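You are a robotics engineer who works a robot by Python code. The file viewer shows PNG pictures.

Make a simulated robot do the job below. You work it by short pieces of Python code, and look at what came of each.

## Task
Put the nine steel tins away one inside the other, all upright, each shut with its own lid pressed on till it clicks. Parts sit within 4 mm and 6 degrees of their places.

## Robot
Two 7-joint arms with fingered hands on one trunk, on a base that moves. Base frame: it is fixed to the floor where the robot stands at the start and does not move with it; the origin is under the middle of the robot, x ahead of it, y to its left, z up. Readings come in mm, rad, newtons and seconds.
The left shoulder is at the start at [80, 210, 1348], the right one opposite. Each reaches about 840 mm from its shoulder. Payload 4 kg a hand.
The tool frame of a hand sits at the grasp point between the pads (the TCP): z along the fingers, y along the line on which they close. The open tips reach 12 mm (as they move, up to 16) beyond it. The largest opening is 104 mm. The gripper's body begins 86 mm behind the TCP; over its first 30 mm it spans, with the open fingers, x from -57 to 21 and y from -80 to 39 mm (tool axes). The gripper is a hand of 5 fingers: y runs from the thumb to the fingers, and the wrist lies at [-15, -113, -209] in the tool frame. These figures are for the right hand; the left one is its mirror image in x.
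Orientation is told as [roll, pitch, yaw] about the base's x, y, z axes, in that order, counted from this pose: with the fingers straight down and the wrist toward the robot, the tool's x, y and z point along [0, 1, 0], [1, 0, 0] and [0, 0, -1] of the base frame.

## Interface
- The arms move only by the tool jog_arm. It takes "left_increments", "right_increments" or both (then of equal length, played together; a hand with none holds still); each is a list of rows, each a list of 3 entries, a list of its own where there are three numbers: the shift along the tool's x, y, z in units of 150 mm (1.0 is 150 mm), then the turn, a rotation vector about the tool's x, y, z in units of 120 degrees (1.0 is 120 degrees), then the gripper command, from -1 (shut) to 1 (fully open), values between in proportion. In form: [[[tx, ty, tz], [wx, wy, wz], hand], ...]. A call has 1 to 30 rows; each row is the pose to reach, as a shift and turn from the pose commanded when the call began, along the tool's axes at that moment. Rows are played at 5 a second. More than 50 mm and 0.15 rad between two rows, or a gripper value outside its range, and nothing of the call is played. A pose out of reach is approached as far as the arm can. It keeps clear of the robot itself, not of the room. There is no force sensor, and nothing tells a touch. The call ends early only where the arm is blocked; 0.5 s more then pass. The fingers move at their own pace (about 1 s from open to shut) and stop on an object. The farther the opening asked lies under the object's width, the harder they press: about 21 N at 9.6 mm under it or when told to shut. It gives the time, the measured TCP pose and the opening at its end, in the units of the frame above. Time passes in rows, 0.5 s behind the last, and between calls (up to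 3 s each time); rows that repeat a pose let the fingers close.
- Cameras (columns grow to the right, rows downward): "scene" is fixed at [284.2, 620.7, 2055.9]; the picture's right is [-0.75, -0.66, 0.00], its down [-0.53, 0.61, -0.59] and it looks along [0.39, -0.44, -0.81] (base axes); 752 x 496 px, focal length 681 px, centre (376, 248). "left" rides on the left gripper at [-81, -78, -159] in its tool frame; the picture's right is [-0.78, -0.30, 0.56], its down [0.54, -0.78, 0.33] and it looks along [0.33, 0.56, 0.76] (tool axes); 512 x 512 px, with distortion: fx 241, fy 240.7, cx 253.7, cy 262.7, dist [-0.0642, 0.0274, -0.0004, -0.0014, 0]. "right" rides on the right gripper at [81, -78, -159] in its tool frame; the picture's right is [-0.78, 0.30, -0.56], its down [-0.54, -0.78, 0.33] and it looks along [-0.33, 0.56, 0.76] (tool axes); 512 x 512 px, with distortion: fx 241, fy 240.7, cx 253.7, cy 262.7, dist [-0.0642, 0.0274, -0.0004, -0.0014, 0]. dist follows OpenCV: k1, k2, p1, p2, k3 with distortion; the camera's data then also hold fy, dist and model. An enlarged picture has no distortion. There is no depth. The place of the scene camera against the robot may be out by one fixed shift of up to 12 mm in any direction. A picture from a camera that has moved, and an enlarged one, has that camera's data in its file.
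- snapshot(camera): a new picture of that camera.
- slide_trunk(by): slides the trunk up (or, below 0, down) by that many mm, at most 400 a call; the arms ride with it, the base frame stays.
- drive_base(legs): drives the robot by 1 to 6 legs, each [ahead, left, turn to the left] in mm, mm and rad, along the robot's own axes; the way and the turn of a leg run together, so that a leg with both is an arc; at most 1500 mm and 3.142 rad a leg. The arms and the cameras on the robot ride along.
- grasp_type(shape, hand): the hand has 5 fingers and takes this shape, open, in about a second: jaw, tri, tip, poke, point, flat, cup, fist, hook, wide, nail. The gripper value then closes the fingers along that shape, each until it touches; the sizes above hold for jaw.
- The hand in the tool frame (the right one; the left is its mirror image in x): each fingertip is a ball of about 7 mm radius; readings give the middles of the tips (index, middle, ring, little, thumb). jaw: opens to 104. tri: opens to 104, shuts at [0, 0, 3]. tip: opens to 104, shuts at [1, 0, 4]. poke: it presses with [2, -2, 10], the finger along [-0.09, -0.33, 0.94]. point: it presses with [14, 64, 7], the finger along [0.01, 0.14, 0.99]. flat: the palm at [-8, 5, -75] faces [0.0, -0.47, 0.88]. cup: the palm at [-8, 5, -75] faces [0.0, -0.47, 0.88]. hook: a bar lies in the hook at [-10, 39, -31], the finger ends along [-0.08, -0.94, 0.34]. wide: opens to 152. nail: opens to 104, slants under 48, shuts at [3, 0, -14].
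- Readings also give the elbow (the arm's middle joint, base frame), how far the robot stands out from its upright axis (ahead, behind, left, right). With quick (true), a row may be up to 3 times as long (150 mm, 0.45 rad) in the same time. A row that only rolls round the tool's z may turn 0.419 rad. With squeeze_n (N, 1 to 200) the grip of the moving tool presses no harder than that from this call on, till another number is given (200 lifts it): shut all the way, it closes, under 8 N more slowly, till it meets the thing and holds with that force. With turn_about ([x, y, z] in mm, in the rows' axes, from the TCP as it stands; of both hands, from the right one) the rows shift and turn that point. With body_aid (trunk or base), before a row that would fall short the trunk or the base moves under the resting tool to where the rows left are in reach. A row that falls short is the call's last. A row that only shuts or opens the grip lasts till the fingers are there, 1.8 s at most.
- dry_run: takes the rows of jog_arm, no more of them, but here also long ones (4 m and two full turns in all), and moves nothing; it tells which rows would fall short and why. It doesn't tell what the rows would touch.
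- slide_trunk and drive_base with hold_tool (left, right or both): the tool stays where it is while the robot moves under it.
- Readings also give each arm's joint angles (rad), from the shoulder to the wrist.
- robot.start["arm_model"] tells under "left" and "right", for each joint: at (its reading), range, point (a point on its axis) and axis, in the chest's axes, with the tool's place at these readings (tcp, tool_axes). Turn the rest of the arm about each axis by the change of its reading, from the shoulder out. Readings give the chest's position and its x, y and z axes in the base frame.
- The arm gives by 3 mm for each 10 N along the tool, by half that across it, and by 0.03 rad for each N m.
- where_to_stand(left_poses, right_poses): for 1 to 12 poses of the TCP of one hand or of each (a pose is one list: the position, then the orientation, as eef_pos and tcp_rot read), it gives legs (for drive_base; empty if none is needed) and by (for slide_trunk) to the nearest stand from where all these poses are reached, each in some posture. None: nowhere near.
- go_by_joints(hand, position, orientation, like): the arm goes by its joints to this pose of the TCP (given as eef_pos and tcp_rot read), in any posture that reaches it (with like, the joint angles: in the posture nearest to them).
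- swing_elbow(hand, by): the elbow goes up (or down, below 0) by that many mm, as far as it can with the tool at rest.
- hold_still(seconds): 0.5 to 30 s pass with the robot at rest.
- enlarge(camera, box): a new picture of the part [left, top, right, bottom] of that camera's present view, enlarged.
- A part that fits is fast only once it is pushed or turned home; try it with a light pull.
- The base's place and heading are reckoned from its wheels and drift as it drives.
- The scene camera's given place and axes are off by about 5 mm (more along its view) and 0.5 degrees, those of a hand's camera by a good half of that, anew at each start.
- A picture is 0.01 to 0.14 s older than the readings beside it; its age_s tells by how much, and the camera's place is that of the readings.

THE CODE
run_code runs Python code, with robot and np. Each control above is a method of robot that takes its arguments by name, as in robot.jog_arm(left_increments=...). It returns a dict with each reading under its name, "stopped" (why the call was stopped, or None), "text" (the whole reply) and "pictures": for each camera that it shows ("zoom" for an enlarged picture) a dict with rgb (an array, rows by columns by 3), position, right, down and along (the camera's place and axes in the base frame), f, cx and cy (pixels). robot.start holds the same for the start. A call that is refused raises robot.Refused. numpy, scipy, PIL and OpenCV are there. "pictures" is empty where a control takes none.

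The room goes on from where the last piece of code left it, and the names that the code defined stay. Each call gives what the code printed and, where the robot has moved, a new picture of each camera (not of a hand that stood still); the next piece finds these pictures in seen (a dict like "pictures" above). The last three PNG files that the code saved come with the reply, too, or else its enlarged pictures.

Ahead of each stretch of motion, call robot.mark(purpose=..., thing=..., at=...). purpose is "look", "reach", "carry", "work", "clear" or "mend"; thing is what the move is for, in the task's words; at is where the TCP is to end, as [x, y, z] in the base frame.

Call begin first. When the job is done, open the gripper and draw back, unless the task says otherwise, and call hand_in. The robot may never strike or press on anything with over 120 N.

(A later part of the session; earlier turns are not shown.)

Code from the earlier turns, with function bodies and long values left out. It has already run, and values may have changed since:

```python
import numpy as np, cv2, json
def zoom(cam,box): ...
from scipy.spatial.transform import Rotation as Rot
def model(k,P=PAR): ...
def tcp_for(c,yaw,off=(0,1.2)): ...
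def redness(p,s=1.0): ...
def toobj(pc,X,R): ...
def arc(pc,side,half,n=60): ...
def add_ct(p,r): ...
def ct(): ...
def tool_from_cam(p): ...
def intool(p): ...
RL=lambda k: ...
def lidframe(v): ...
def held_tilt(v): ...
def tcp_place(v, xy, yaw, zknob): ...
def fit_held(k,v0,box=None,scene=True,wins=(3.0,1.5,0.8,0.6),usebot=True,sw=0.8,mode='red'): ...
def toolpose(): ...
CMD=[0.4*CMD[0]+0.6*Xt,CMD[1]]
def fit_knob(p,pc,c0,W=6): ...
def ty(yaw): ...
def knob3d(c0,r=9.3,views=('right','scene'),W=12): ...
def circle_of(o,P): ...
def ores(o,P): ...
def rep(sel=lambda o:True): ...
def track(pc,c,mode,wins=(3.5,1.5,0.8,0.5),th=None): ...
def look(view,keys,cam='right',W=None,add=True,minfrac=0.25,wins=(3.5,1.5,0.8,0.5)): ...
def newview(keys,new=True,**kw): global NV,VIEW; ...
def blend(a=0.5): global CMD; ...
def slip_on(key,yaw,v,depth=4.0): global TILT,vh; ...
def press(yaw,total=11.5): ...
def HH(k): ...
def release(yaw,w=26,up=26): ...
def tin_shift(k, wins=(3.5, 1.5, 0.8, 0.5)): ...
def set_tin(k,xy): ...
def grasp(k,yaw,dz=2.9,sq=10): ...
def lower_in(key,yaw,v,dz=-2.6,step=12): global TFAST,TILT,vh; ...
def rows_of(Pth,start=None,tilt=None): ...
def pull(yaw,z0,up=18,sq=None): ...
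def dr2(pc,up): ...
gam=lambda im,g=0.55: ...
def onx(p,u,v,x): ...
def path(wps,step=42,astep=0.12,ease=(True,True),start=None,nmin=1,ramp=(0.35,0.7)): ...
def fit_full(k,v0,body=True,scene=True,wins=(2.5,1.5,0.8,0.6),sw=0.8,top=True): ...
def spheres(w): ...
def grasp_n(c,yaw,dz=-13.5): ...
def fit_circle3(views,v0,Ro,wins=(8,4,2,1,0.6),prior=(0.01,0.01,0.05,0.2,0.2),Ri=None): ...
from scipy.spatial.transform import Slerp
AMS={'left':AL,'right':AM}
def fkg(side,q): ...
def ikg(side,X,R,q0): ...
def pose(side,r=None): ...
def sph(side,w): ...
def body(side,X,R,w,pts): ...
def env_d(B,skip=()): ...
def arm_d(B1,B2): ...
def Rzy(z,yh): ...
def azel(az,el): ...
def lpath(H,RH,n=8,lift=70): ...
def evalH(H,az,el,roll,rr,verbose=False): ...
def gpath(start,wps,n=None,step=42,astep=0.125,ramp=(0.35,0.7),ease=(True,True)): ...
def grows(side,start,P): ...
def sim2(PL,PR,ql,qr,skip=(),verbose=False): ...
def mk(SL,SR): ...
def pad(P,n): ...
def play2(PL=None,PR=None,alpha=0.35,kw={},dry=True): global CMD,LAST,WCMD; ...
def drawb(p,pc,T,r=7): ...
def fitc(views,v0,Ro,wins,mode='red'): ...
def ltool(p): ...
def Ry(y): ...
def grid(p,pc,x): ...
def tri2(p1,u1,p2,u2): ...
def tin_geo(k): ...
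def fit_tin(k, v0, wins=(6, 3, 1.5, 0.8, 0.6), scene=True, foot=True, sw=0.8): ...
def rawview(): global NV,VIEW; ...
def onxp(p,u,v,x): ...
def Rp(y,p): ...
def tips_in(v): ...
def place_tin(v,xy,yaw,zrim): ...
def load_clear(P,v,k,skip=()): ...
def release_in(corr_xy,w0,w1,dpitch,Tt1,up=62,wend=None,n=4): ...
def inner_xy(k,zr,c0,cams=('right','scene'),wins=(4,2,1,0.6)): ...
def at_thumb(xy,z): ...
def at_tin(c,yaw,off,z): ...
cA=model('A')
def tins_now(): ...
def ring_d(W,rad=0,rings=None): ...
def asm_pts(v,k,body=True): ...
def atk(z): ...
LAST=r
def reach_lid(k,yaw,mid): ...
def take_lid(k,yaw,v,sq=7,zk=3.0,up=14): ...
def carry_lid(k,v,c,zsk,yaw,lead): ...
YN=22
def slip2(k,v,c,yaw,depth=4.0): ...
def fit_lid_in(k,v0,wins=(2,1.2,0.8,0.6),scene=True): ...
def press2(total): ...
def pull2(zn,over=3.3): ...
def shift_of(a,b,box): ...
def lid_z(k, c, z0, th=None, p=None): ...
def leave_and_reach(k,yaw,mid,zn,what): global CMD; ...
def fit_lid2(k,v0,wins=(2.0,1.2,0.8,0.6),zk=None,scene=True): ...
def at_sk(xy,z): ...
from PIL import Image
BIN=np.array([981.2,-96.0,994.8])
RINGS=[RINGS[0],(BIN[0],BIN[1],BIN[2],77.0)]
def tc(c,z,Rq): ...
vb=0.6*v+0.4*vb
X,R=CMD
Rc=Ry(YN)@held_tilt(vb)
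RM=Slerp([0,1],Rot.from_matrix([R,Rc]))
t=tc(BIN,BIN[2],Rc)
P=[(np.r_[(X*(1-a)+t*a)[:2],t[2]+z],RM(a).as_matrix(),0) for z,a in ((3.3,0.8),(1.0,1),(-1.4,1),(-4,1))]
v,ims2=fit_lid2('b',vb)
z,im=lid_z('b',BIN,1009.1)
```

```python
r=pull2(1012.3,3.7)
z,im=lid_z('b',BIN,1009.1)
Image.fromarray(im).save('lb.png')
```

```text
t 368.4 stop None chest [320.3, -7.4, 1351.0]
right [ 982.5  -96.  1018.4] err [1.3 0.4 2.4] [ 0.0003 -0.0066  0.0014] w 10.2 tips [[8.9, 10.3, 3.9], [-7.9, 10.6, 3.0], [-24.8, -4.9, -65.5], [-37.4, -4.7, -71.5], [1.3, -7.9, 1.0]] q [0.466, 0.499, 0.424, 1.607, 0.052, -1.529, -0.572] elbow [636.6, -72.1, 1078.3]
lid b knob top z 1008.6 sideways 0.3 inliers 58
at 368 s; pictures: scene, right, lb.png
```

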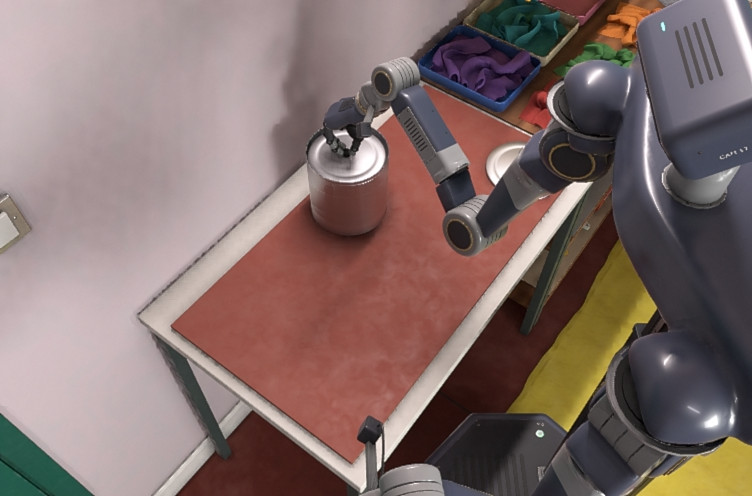

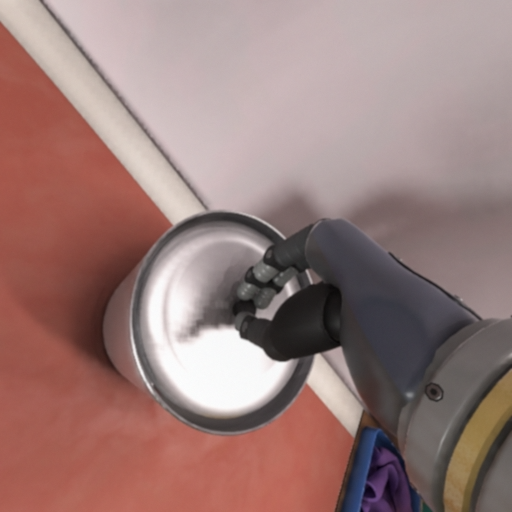

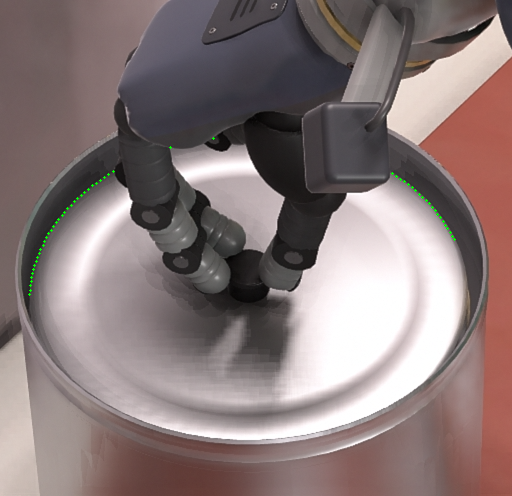

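```python
print(model('a'), LAST['chest position'], LAST['right_joint angles'])
am=robot.start['arm_model']['right']
try: print([j['range'] for j in am['joints']])
except Exception as e: print(am.keys() if hasattr(am,'keys') else am)
def plan_leave(k,yaw,mid,zn):
    X,R=CMD; X1=np.array([X[0],X[1],zn+1.5]); Rn=Ry(YN); RM0=Slerp([0,1],Rot.from_matrix([R,Rn]))
    c=model(k); g=tcp_for(c,yaw,(0,0.3)); XH=np.array([g[0],g[1],871.]); d=(X-XH)*[1,1,0]; d/=np.linalg.norm(d)
    ztop=max(1040,zn+22)
    P0=[(X1,R,26),(X1+[0,0,5],RM0(0.3).as_matrix(),26),(X1+[0,0,17],RM0(0.7).as_matrix(),26)]
    RM=Slerp([0,1],Rot.from_matrix([Rn,Ry(yaw)]))
    wp=[(np.r_[(X-d*18)[:2],max(ztop-4,X1[2]+24)],RM(0.02).as_matrix(),26),(np.r_[(X-d*125)[:2],ztop-2],RM(0.3).as_matrix(),26)]+[(np.array(m,float),RM(a).as_matrix(),26) for m,a in mid]+[(XH+d*20+[0,0,42],RM(0.97).as_matrix(),26),(XH,Ry(yaw),26)]
    P1=gpath(P0[-1],wp,step=42,ramp=(0.35,0.7))
    return P0,P1
for yaw in (-20,-35,-45,-55,-65):
    P0,P1=plan_leave('a',yaw,[([830,-330,985],0.72)],1016)
    Pe=P0+P1+[(P1[-1][0]-[0,0,18],P1[-1][1],26)]
    print(yaw,len(P1),robot.dry_run(right_increments=grows('right',CMD,Pe))['text'][:400])
```

```text
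[ 742.76697487 -455.36684478  850.81069148    9.30544372] [320.3, -7.4, 1351.0] [0.466, 0.499, 0.424, 1.607, 0.052, -1.529, -0.572]
dict_keys(['at', 'range', 'point', 'axis', 'slides', 'tcp', 'tool_axes'])
-20 14 every row is in reach
right fingertips at the last pose, as now bent (base frame): [[756.0, -451.0, 849.0], [751.0, -467.0, 850.0], [730.0, -477.0, 918.0], [726.0, -489.0, 924.0], [736.0, -452.0, 852.0]]
-35 14 every row is in reach
right fingertips at the last pose, as now bent (base frame): [[757.0, -454.0, 849.0], [748.0, -468.0, 850.0], [725.0, -473.0, 918.0], [718.0, -483.0, 924.0], [737.0, -450.0, 852.0]]
-45 14 every row is in reach
right fingertips at the last pose, as now bent (base frame): [[757.0, -456.0, 849.0], [746.0, -469.0, 850.0], [722.0, -470.0, 918.0], [714.0, -478.0, 924.0], [738.0, -449.0, 852.0]]
-55 15 every row is in reach
right fingertips at the last pose, as now bent (base frame): [[757.0, -458.0, 849.0], [743.0, -469.0, 850.0], [720.0, -466.0, 918.0], [710.0, -473.0, 924.0], [740.0, -448.0, 852.0]]
-65 16 every row is in reach
right fingertips at the last pose, as now bent (base frame): [[756.0, -461.0, 849.0], [741.0, -469.0, 850.0], [719.0, -462.0, 918.0], [708.0, -467.0, 924.0], [741.0, -448.0, 852.0]]
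at 368 s; pictures: scene
```

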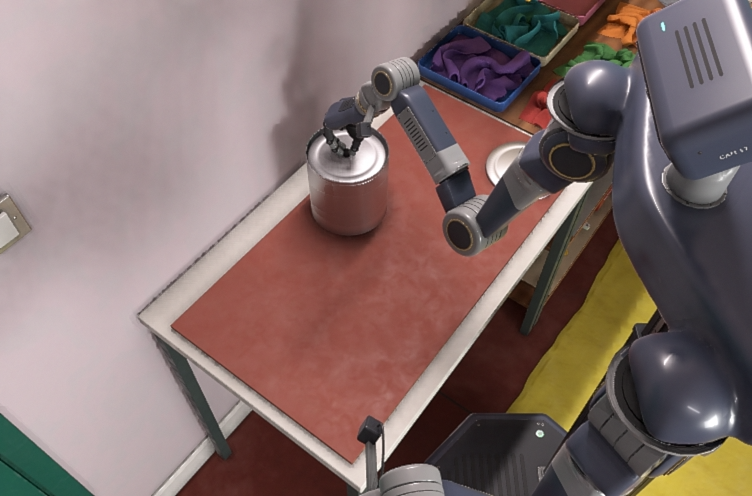

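```python
print(np.round(AMS['right']['range'],2))
for yaw in (-10,-20,-35,-45,-55):
    P0,P1=plan_leave('a',yaw,[([830,-330,985],0.72)],1016)
    q=np.array(LAST['right_joint angles']); 
    for p in P0+P1+[(P1[-1][0]-[0,0,18],P1[-1][1],26)]:
        q,e,el,m=ikg('right',p[0],p[1],q)
    print(yaw,q.round(2),round(e,2),np.round(el,0).tolist() if np.ndim(el)==1 else np.round(el[3],0),round(m,2))
print([p[0].round(0).tolist() for p in P1])
p=zoom('scene',[430,0,640,230]); Image.fromarray(p['rgb']).save('s.png')
```

```text
[[-1.87  1.87]
 [-1.15  2.16]
 [-2.57  2.57]
 [ 0.03  2.57]
 [-2.86  2.86]
 [-2.01  2.01]
 [-3.    3.  ]]
-10 [ 1.31  0.35  0.93  1.29  0.36 -1.35 -1.39] 0.0 [ 603. -151. 1062.] 0.56
-20 [ 1.21  0.29  0.97  1.36  0.36 -1.24 -1.19] 0.0 [ 590. -133. 1057.] 0.66
-35 [ 1.05  0.19  0.98  1.44  0.3  -1.06 -0.82] 0.0 [ 565. -112. 1051.] 0.81
-45 [ 0.96  0.13  0.98  1.48  0.2  -0.97 -0.52] 0.0 [ 548. -104. 1049.] 0.9
-55 [ 0.89  0.09  0.96  1.5   0.05 -0.91 -0.2 ] 0.0 [ 536. -100. 1048.] 0.98
[[974.0, -107.0, 1041.0], [958.0, -131.0, 1041.0], [939.0, -160.0, 1040.0], [922.0, -185.0, 1039.0], [905.0, -212.0, 1037.0], [888.0, -239.0, 1030.0], [871.0, -266.0, 1019.0], [854.0, -293.0, 1005.0], [834.0, -323.0, 988.0], [813.0, -355.0, 973.0], [791.0, -386.0, 957.0], [770.0, -415.0, 937.0], [752.0, -440.0, 910.0], [745.0, -451.0, 885.0], [743.0, -455.0, 871.0]]
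at 368 s; pictures: s.png
```

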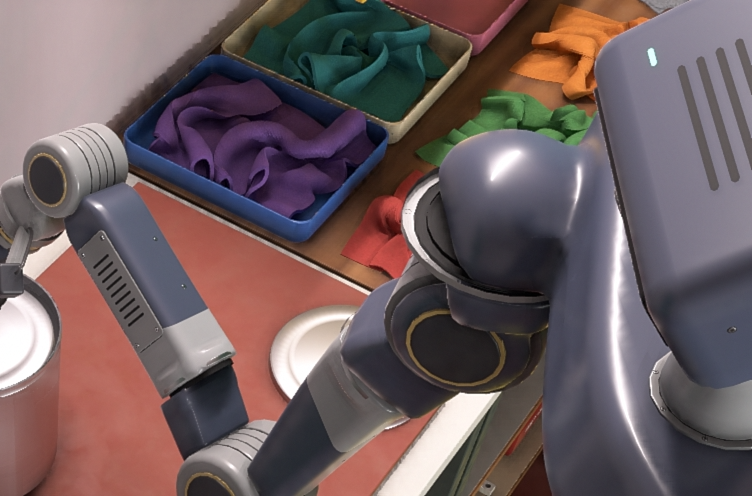

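```python
YL=-35
r=leave_and_reach('a',YL,[([830,-330,985],0.72)],1016,'shut tin 8')
```

```text
14 [35.4, 39.4, 46.0, 47.3, 31.0, 19.6, 22.1, 51.4, 87.9, 123.2, 161.2, 186.4, 200.0, 215.7, 229.2, 233.8, 235.7]
every row is in reach
right fingertips at the last pose, as now bent (base frame): [[757.0, -454.0, 867.0], [748.0, -468.0, 868.0], [725.0, -473.0, 936.0], [718.0, -483.0, 942.0], [737.0, -450.0, 870.
t 369.5 stop None chest [320.8, -7.6, 1350.9]
right [ 981.6  -95.7 1035.2] err [0.4 0.7 0.7] [-0.0018  0.0008  0.0003] w 26.9 tips [[8.0, 20.4, 3.7], [-8.8, 19.5, 4.6], [-25.5, -7.0, -57.0], [-37.0, -8.1, -61.7], [0.8, -20.4, 2.6]] q [0.482, 0.517, 0.447, 1.641, 0.106, -1.567, -0.578] elbow [642.0, -71.2, 1075.7]
t 372.7 stop None chest [319.7, -8.2, 1351.2]
right [ 742.6 -454.   870.8] err [ 0.1  1.2 -0.2] [ 0.0016 -0.0047  0.0039] w 26.9 tips [[8.0, 20.4, 3.7], [-8.8, 19.5, 4.6], [-25.1, -6.6, -54.7], [-37.0, -8.1, -61.7], [0.8, -20.4, 2.6]] q [1.073, 0.188, 0.967, 1.485, 0.304, -1.115, -0.808] elbow [560.9, -112.4, 1050.2]
at 373 s; pictures: scene, right
```

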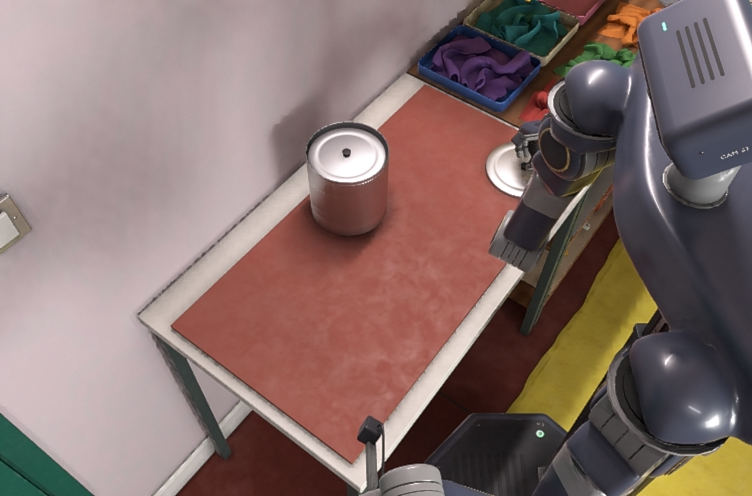

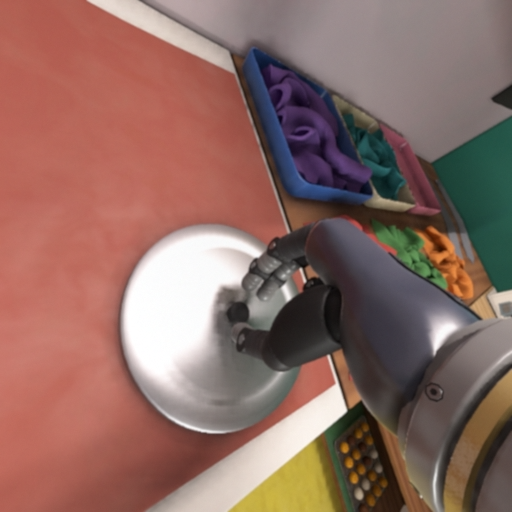

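```python
z,im=lid_z('b',BIN,1009.1)
rawview(); Xt,Rt=toolpose()
v0=np.r_[Rt.T@(model('a')[:3]-Xt),0,0]; print(v0)
v,ims2=fit_lid2('a',v0,wins=(3,2,1.2,0.8,0.6),scene=False)
Image.fromarray(np.hstack([np.asarray(Image.fromarray(np.asarray(i)).resize((600,600))) for i in [ims2[0],ims2[1],im]])).save('lb.png')
```

```text
lid b knob top z 1009.2 sideways 0.0 inliers 91
tool [ 742.  -454.8  870.3] read [742.6, -454.0, 870.8] cmd [ 742.5 -454.8  870.9]
[-0.0359495   0.91513124 19.44516883  0.          0.        ]
  inliers ['46/52', '7/19']
  inliers ['32/33']
knob top in tool [-0.53  0.18 20.47] tilt deg [ 0.19 -0.54] scene shift [0. 0. 0.] | world skirt [ 741.8 -455.4  828.3] axis deg [0.2 0.2]
at 373 s; pictures: lb.png
```

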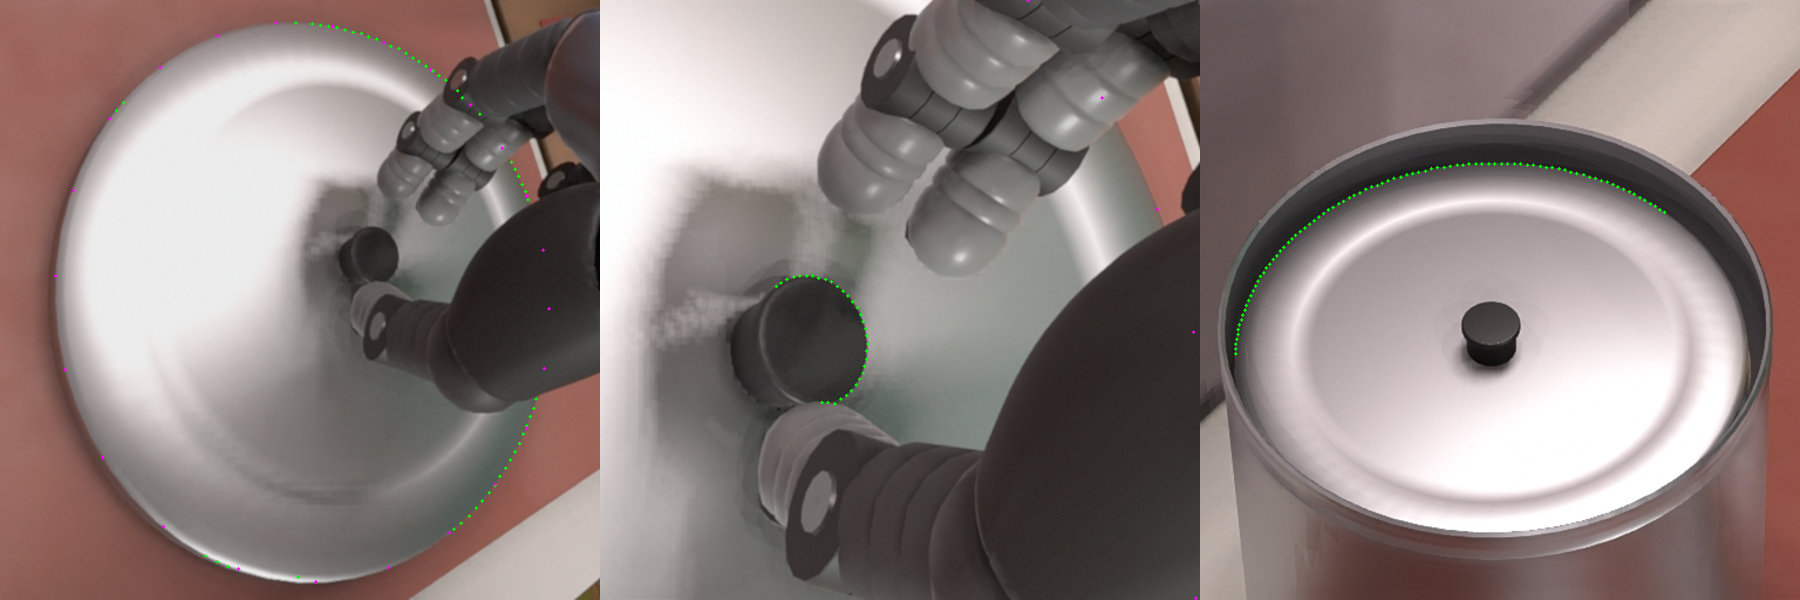

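```python
r=take_lid('a',YL,[-0.4,0.05,20.2],sq=7.5,zk=2.7)
```

```text
t 375.0 stop None chest [319.6, -8.1, 1351.2]
right [ 741.9 -456.5  853.9] err [-0.1 -1.3  0.5] [-0.0012 -0.0016 -0.0041] w 13.0 tips [[9.1, 12.1, 4.0], [-9.4, 10.8, 4.1], [-24.6, -7.1, -56.8], [-36.1, -8.3, -62.4], [-0.4, -14.6, 3.2]] q [1.075, 0.183, 0.969, 1.433, 0.312, -1.059, -0.822] elbow [561.1, -112.7, 1053.0]
t 376.5 stop None chest [319.8, -8.3, 1351.2]
right [ 743.2 -456.8  867.5] err [ 1.2 -1.6  0.1] [-0.0012 -0.0016 -0.0041] w 12.2 tips [[9.1, 12.1, 4.0], [-9.4, 10.8, 4.1], [-24.8, -4.5, -64.8], [-36.3, -4.5, -70.3], [0.7, -14.6, 3.4]] q [1.073, 0.188, 0.965, 1.477, 0.3, -1.101, -0.803] elbow [563.3, -114.1, 1051.5]
at 377 s; pictures: scene, right
```

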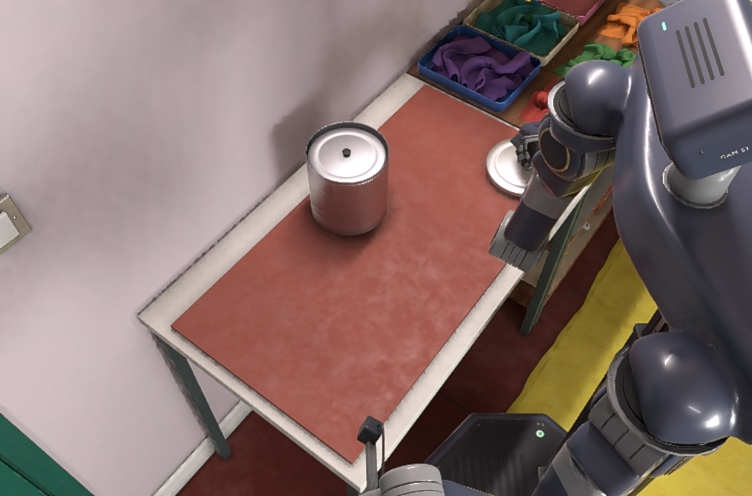

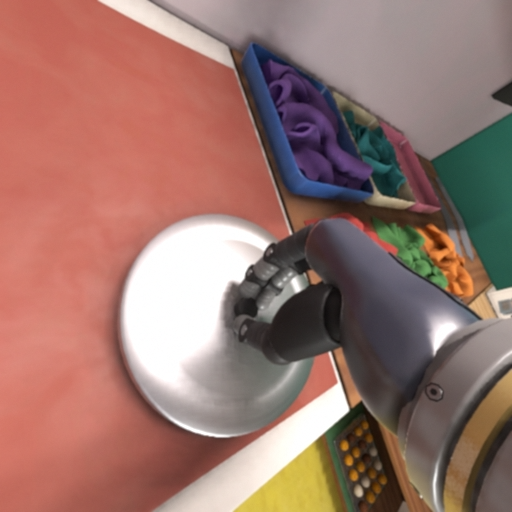

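```python
rawview()
v,ims2=fit_lid2('a',[0.3,0.3,3.0,np.radians(-1.5),np.radians(0.5)],wins=(4,2.5,1.5,0.8,0.6),scene=False)
Image.fromarray(np.hstack([np.asarray(Image.fromarray(np.asarray(i)).resize((700,700))) for i in ims2])).save('lb.png')
```

```text
tool [ 743.  -455.1  868. ] read [743.2, -456.8, 867.5] cmd [ 742.2 -455.5  867.4]
  inliers ['41/49', '34/45']
  inliers ['23/26']
knob top in tool [ 1.87 -0.48  3.67] tilt deg [-1.1  -0.88] scene shift [0. 0. 0.] | world skirt [ 743.9 -453.8  842.8] axis deg [-0.5  1.3]
at 377 s; pictures: lb.png
```

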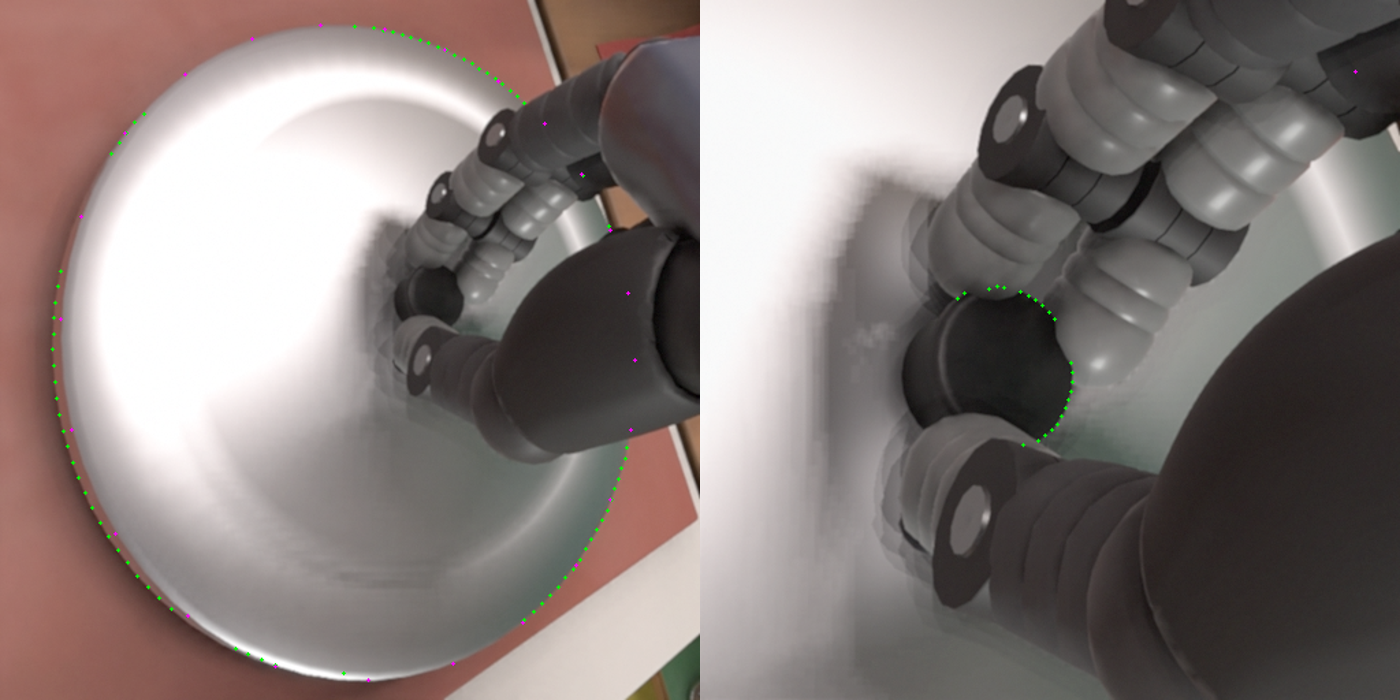

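```python
RINGS=[RINGS[0]]
vp=np.array([1.4,-0.2,3.8,np.radians(-2.5),np.radians(0)])
r=carry_lid('a',vp,cA[:2],cA[2]+13.5,YN,45)
```

```text
19 [246.7, 240.2, 228.4, 209.4, 186.8, 162.9, 137.8, 111.6, 83.8, 54.8, 27.4, 14.6, 14.4, 14.0, 14.0, 13.8, 13.7, 13.6, 13.6] [873, 886, 907, 932, 955, 976, 995, 1013, 1029, 1041, 1049, 1050, 1050, 1050, 1050, 1050, 1050, 1049, 1049]
t 380.7 stop None chest [320.5, -7.3, 1349.2]
right [ 981.7  -97.8 1049. ] err [ 0.6  0.4 -0.3] [ 0.0034 -0.0004 -0.0011] w 12.1 tips [[9.1, 12.1, 4.0], [-8.6, 10.5, 4.4], [-25.1, -3.9, -65.1], [-36.3, -4.5, -70.3], [0.1, -14.3, 1.6]] q [0.504, 0.567, 0.44, 1.632, 0.101, -1.642, -0.569] elbow [654.7, -74.7, 1083.9]
at 381 s; pictures: scene, right
```

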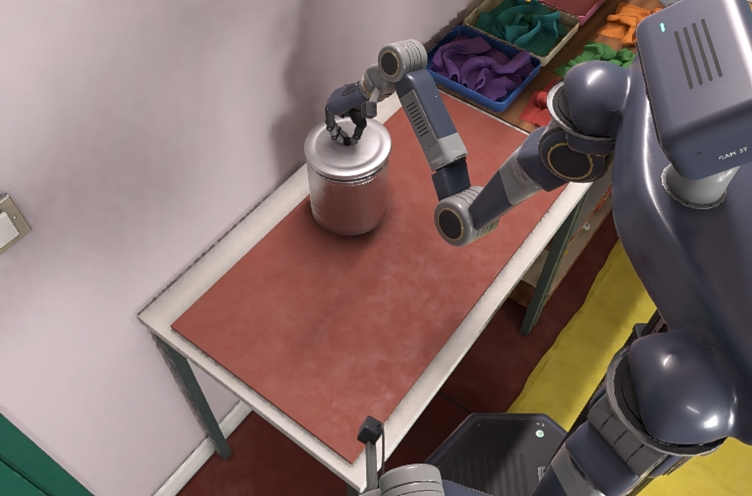

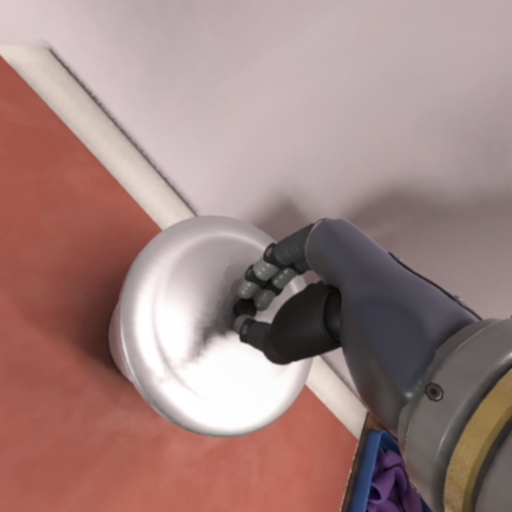

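```python
rawview()
v,ims2=fit_lid2('a',vp,wins=(3,2,1.2,0.8,0.6))
Image.fromarray(np.hstack([np.asarray(Image.fromarray(np.asarray(i)).resize((600,600))) for i in ims2])).save('lb.png')
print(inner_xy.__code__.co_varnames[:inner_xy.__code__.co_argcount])
```

```text
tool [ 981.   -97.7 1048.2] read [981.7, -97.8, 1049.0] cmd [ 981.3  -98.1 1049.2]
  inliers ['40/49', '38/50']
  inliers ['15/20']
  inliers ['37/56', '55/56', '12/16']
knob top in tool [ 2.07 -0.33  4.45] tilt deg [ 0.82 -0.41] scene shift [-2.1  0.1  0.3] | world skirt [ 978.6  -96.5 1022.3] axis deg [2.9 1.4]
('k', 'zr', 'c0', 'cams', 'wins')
at 381 s; pictures: lb.png
```

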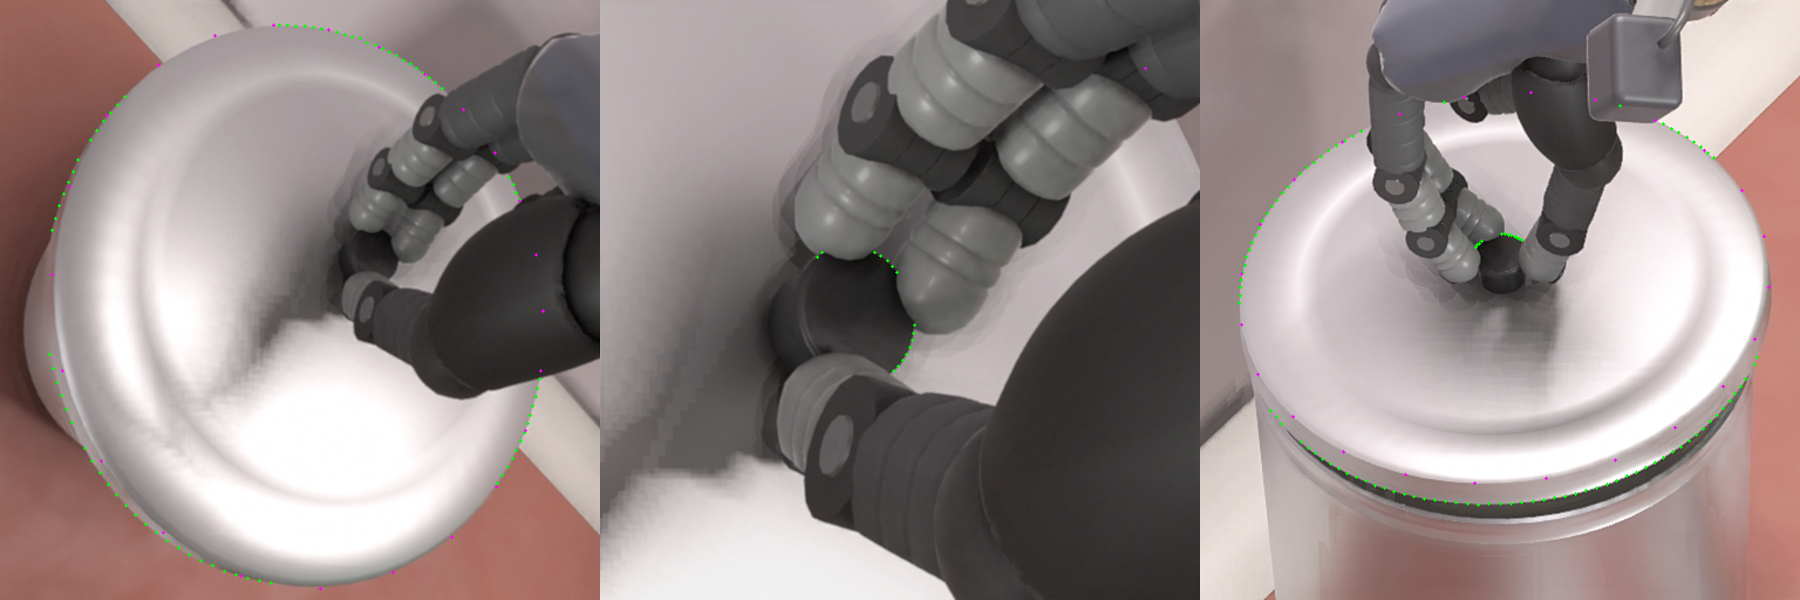

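```python
v2,ims2=fit_lid2('a',v,wins=(1.5,1.0,0.8,0.6))
v3,ims3=fit_lid2('a',v,wins=(1.5,1.0,0.8,0.6),scene=False)
out=fit_full('a',v,body=False,wins=(2,1.5,0.8,0.6))
```

```text
inliers ['41/49', '39/49']
  inliers ['15/20']
  inliers ['40/54', '57/58', '13/18']
knob top in tool [ 2.12 -0.32  4.47] tilt deg [ 0.78 -0.41] scene shift [-2.2  0.1  0.4] | world skirt [ 978.6  -96.5 1022.2] axis deg [2.9 1.4]
  inliers ['39/50', '39/48']
  inliers ['16/20']
knob top in tool [ 2.14 -0.36  4.48] tilt deg [ 0.67 -0.55] scene shift [0. 0. 0.] | world skirt [ 978.6  -96.5 1022.2] axis deg [2.7 1.5]
  inliers ['44/53', '36/43', '13/45']
  inliers ['27/28', '36/48', '52/54']
knob top in tool [2.01 0.07 4.77] tilt deg [ 0.84 -0.42] scene shift [-2.1 -0.1  0.1] | world skirt [ 979.   -96.4 1021.9] foot  axis deg [2.9 1.4]
at 381 s; pictures: 1082_zoom.png, 1083_zoom.png, 1084_zoom.png
```

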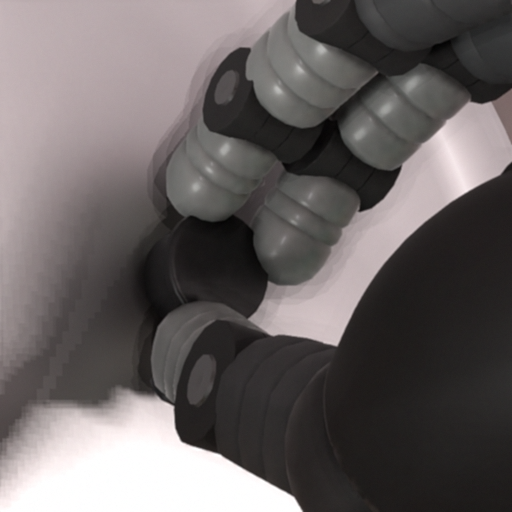

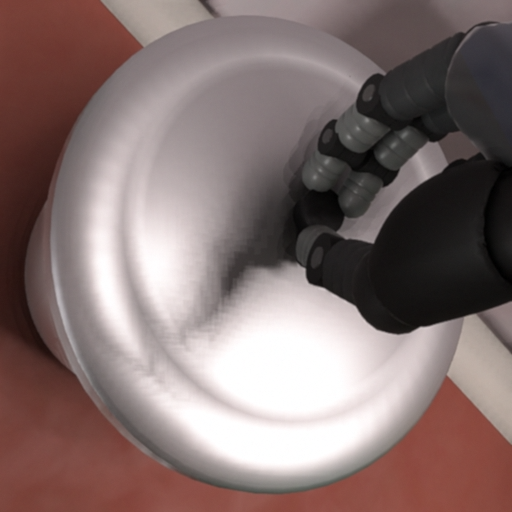

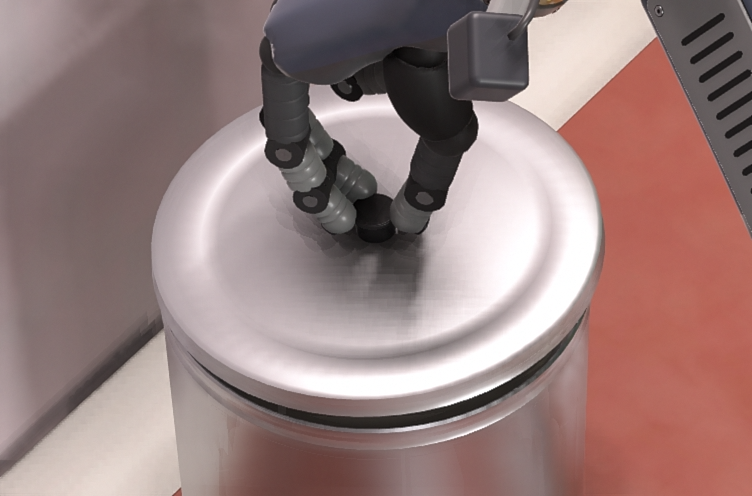

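```python
va=v2.copy(); va[0]-=0.9; va[2]=4.5
r=slip2('a',va,cA[:3],YN)
```

```text
target [ 980.9  -98.1 1036.5] from [ 981.1  -97.9 1048.6] [11.3  9.1  6.3  3.5  1.  -1.4 -4. ]
t 382.4 stop None chest [320.5, -7.3, 1349.2]
right [ 981.1  -99.7 1031.9] err [ 0.2 -1.6 -0.6] [-0.0034  0.0026 -0.0019] w 12.1 tips [[9.1, 12.1, 4.0], [-8.6, 10.5, 4.4], [-25.1, -3.9, -65.1], [-36.3, -4.5, -70.3], [0.1, -14.3, 1.6]] q [0.497, 0.501, 0.463, 1.646, 0.157, -1.555, -0.59] elbow [635.2, -76.5, 1074.9]
at 382 s; pictures: scene, right
```

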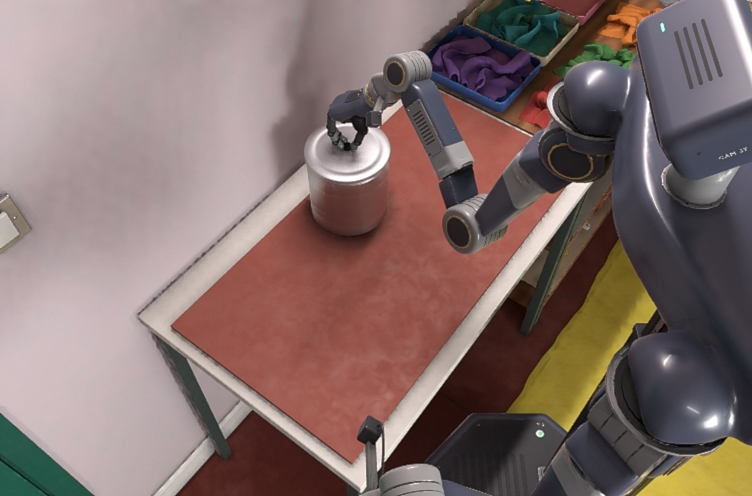

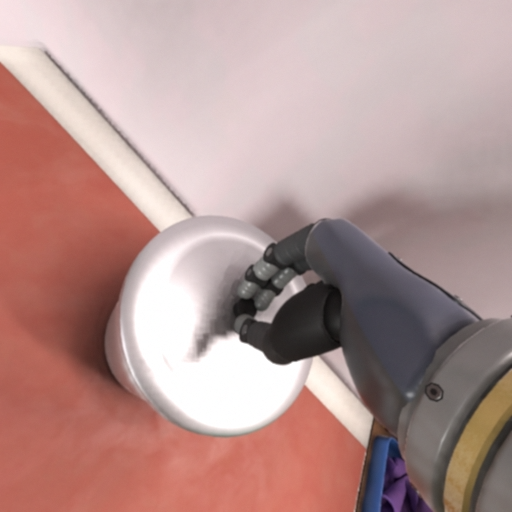

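```python
rawview()
v,ims2=fit_lid2('a',va,wins=(2,1.2,0.8,0.6))
z,im=lid_z('a',cA,1027.8)
Image.fromarray(np.hstack([np.asarray(Image.fromarray(np.asarray(i)).resize((600,600))) for i in [ims2[0],ims2[2],im]])).save('lb.png')
```

```text
tool [ 981.8  -99.3 1032.2] read [981.1, -99.7, 1031.9] cmd [ 980.9  -98.1 1032.5]
  inliers ['32/48', '41/53']
  inliers ['16/18']
  inliers ['38/52', '43/50', '14/16']
knob top in tool [ 2.11 -0.27  4.61] tilt deg [ 0.99 -0.15] scene shift [-0.7  0.1  0.8] | world skirt [ 980.6  -97.4 1006.1] axis deg [0.5 0. ]
lid a knob top z 1027.8 sideways -0.5 inliers 58
at 382 s; pictures: lb.png
```

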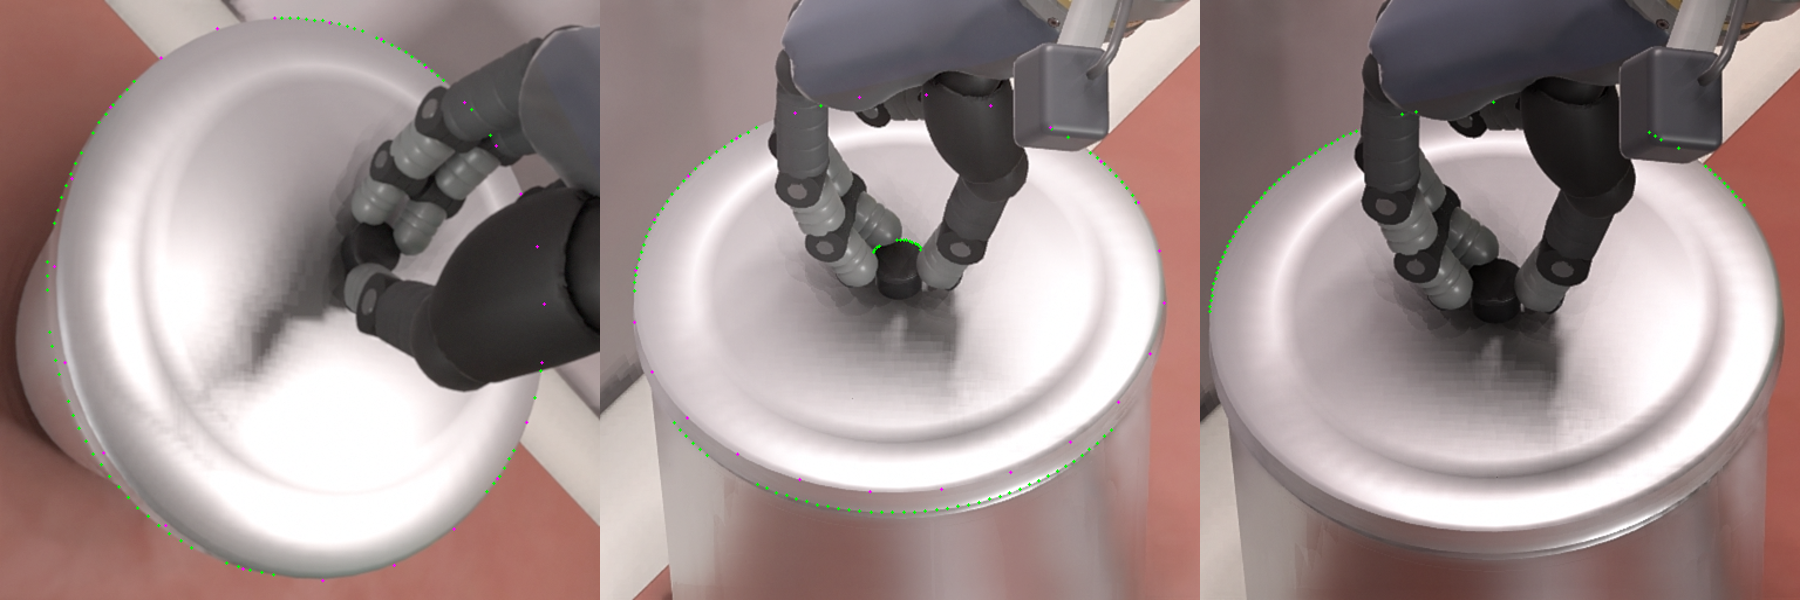

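```python
r=press2(15)
z,im=lid_z('a',cA,1024.8)
Image.fromarray(im).save('lb.png')
```

```text
t 384.0 stop None chest [318.7, -8.0, 1350.1]
right [ 981.5  -99.3 1027.6] err [ 0.6 -1.2 10.1] [-0.0035 -0.005  -0.    ] w 13.0 tips [[8.1, 12.5, 4.6], [-8.6, 10.5, 4.4], [-25.1, -3.9, -65.1], [-36.3, -4.5, -70.3], [0.2, -14.5, 2.3]] q [0.497, 0.489, 0.464, 1.634, 0.164, -1.525, -0.593] elbow [633.9, -75.0, 1076.7]
lid a knob top z 1025.3 sideways 0.2 inliers 50
at 384 s; pictures: scene, right, lb.png
```

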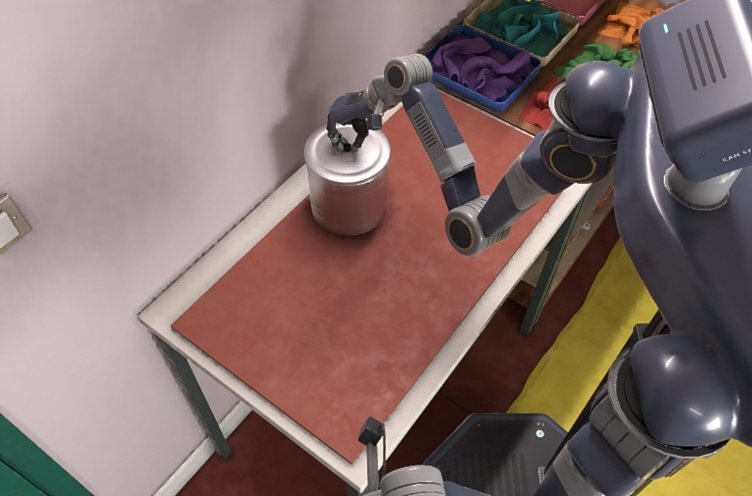

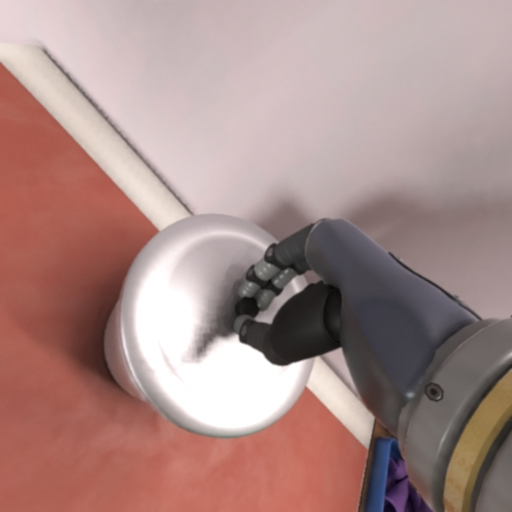

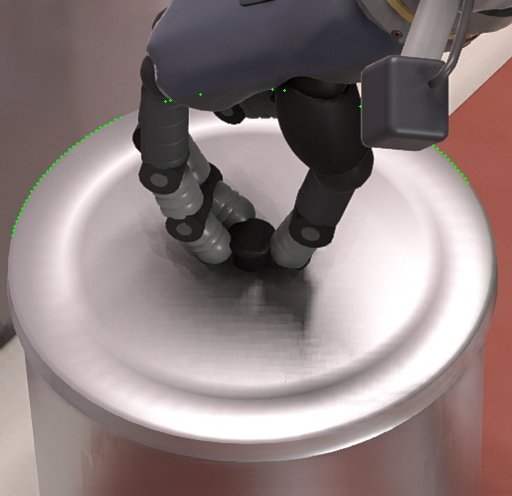

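```python
rawview()
v,ims2=fit_lid2('a',np.r_[v[:2],3.0,v[3:]],wins=(2,1.2,0.8,0.6))
p=zoom('scene',[300,140,400,206]); Image.fromarray(p['rgb']).save('s.png')
Image.fromarray(np.hstack([np.asarray(Image.fromarray(np.asarray(i)).resize((600,600))) for i in [ims2[0],ims2[2]]])).save('lb.png')
```

```text
tool [ 982.2  -98.5 1028. ] read [981.5, -99.3, 1027.6] cmd [ 980.9  -98.1 1017.5]
  inliers ['33/48', '39/51']
  inliers ['24/26']
  inliers ['44/57', '50/53', '17/23']
knob top in tool [ 2.08 -0.32  1.85] tilt deg [0.82 0.17] scene shift [-0.9 -0.6  1.3] | world skirt [ 981.1  -96.6 1004.6] axis deg [-0.  -0.3]
at 384 s; pictures: s.png, lb.png
```

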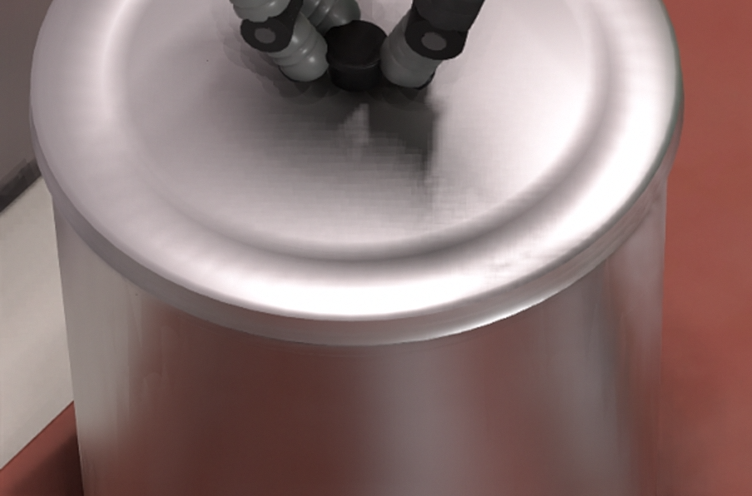

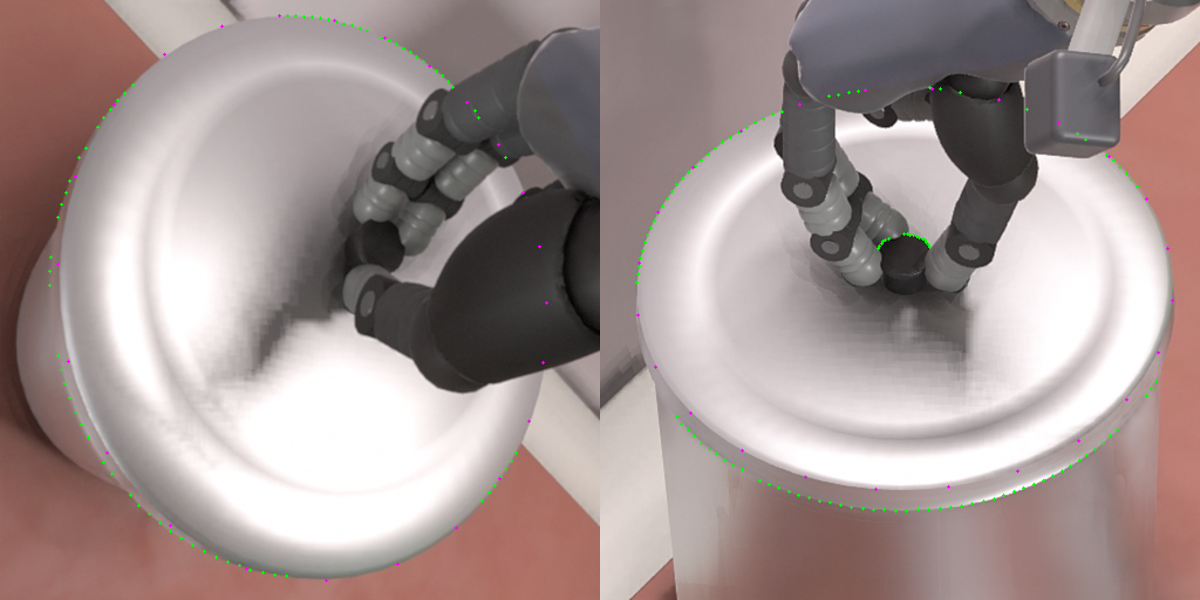

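```python
r=pull2(1027.5,3.7)
z,im=lid_z('a',cA,1024.8)
Image.fromarray(im).save('lb.png')
```

```text
t 385.1 stop None chest [320.2, -8.2, 1349.6]
right [ 982.8  -98.8 1031. ] err [ 1.9 -0.7 -0.2] [-0.0041  0.0045 -0.0029] w 12.7 tips [[8.4, 13.4, 4.1], [-8.6, 10.5, 4.4], [-25.1, -3.9, -65.1], [-36.3, -4.5, -70.3], [0.8, -14.5, 1.8]] q [0.499, 0.501, 0.461, 1.641, 0.155, -1.552, -0.59] elbow [639.0, -75.9, 1076.5]
lid a knob top z 1025.9 sideways 0.3 inliers 61
at 385 s; pictures: scene, right, lb.png
```

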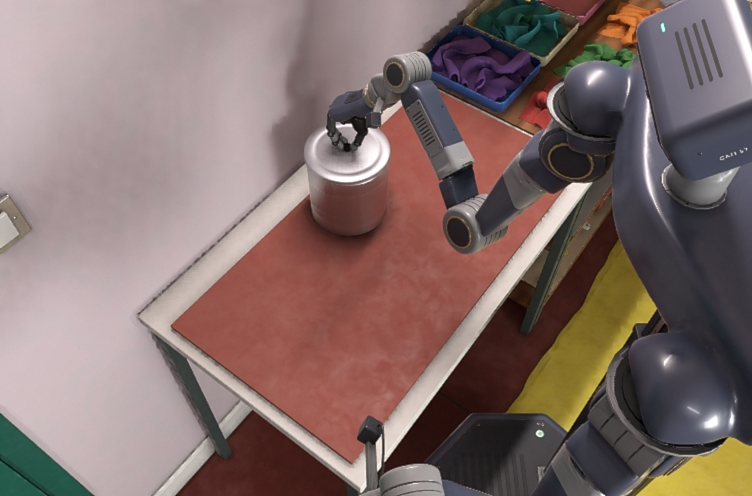

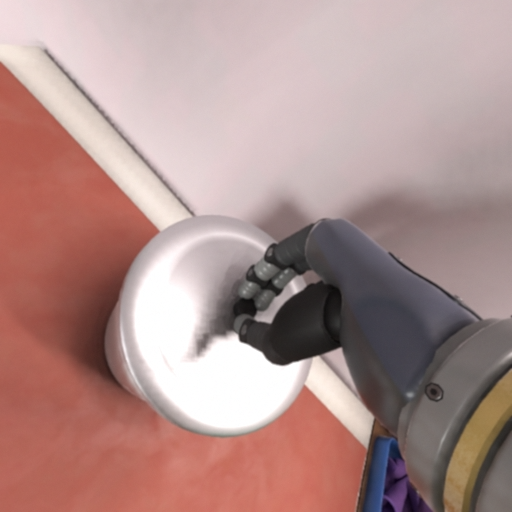

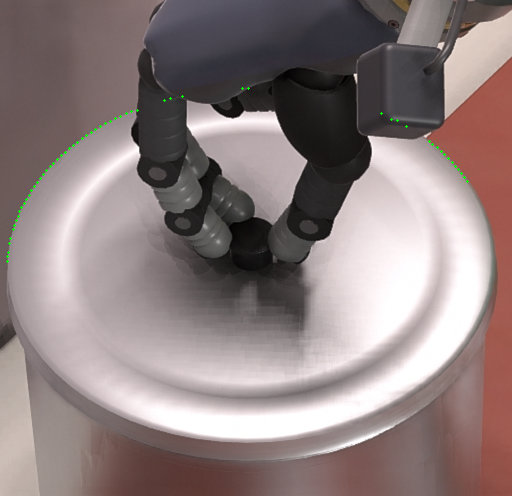

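```python
rawview()
v,ims2=fit_lid2('a',np.r_[v[:2],5.0,v[3:]],wins=(2,1.2,0.8,0.6))
X,R=CMD
r=play2(None,[(X+[0,0,dz],R,0) for dz in (1.3,2.6)],alpha=0,dry=False)
z,im=lid_z('a',cA,1024.8)
Image.fromarray(im).save('lb.png')
```

```text
tool [ 983.2  -98.5 1032.2] read [982.8, -98.8, 1031.0] cmd [ 980.9  -98.1 1031.2]
  inliers ['38/49', '38/50']
  inliers ['21/22']
  inliers ['37/48', '34/54', '14/18']
knob top in tool [ 2.12 -0.57  4.56] tilt deg [ 0.35 -0.09] scene shift [-0.3 -1.4  2. ] | world skirt [ 982.   -96.6 1006.2] axis deg [-0.  -0.2]
t 385.8 stop None chest [320.2, -8.2, 1349.7]
right [ 980.3  -98.8 1034. ] err [-0.6 -0.7  0.2] [-0.0056  0.0028 -0.003 ] w 10.3 tips [[8.4, 13.4, 4.1], [-8.4, 9.9, 3.6], [-25.1, -3.9, -65.1], [-36.3, -4.5, -70.3], [-0.1, -14.4, 3.1]] q [0.499, 0.503, 0.461, 1.649, 0.155, -1.559, -0.586] elbow [639.0, -75.9, 1076.5]
lid a knob top z 1028.3 sideways 0.5 inliers 30
at 386 s; pictures: scene, right, lb.png
```

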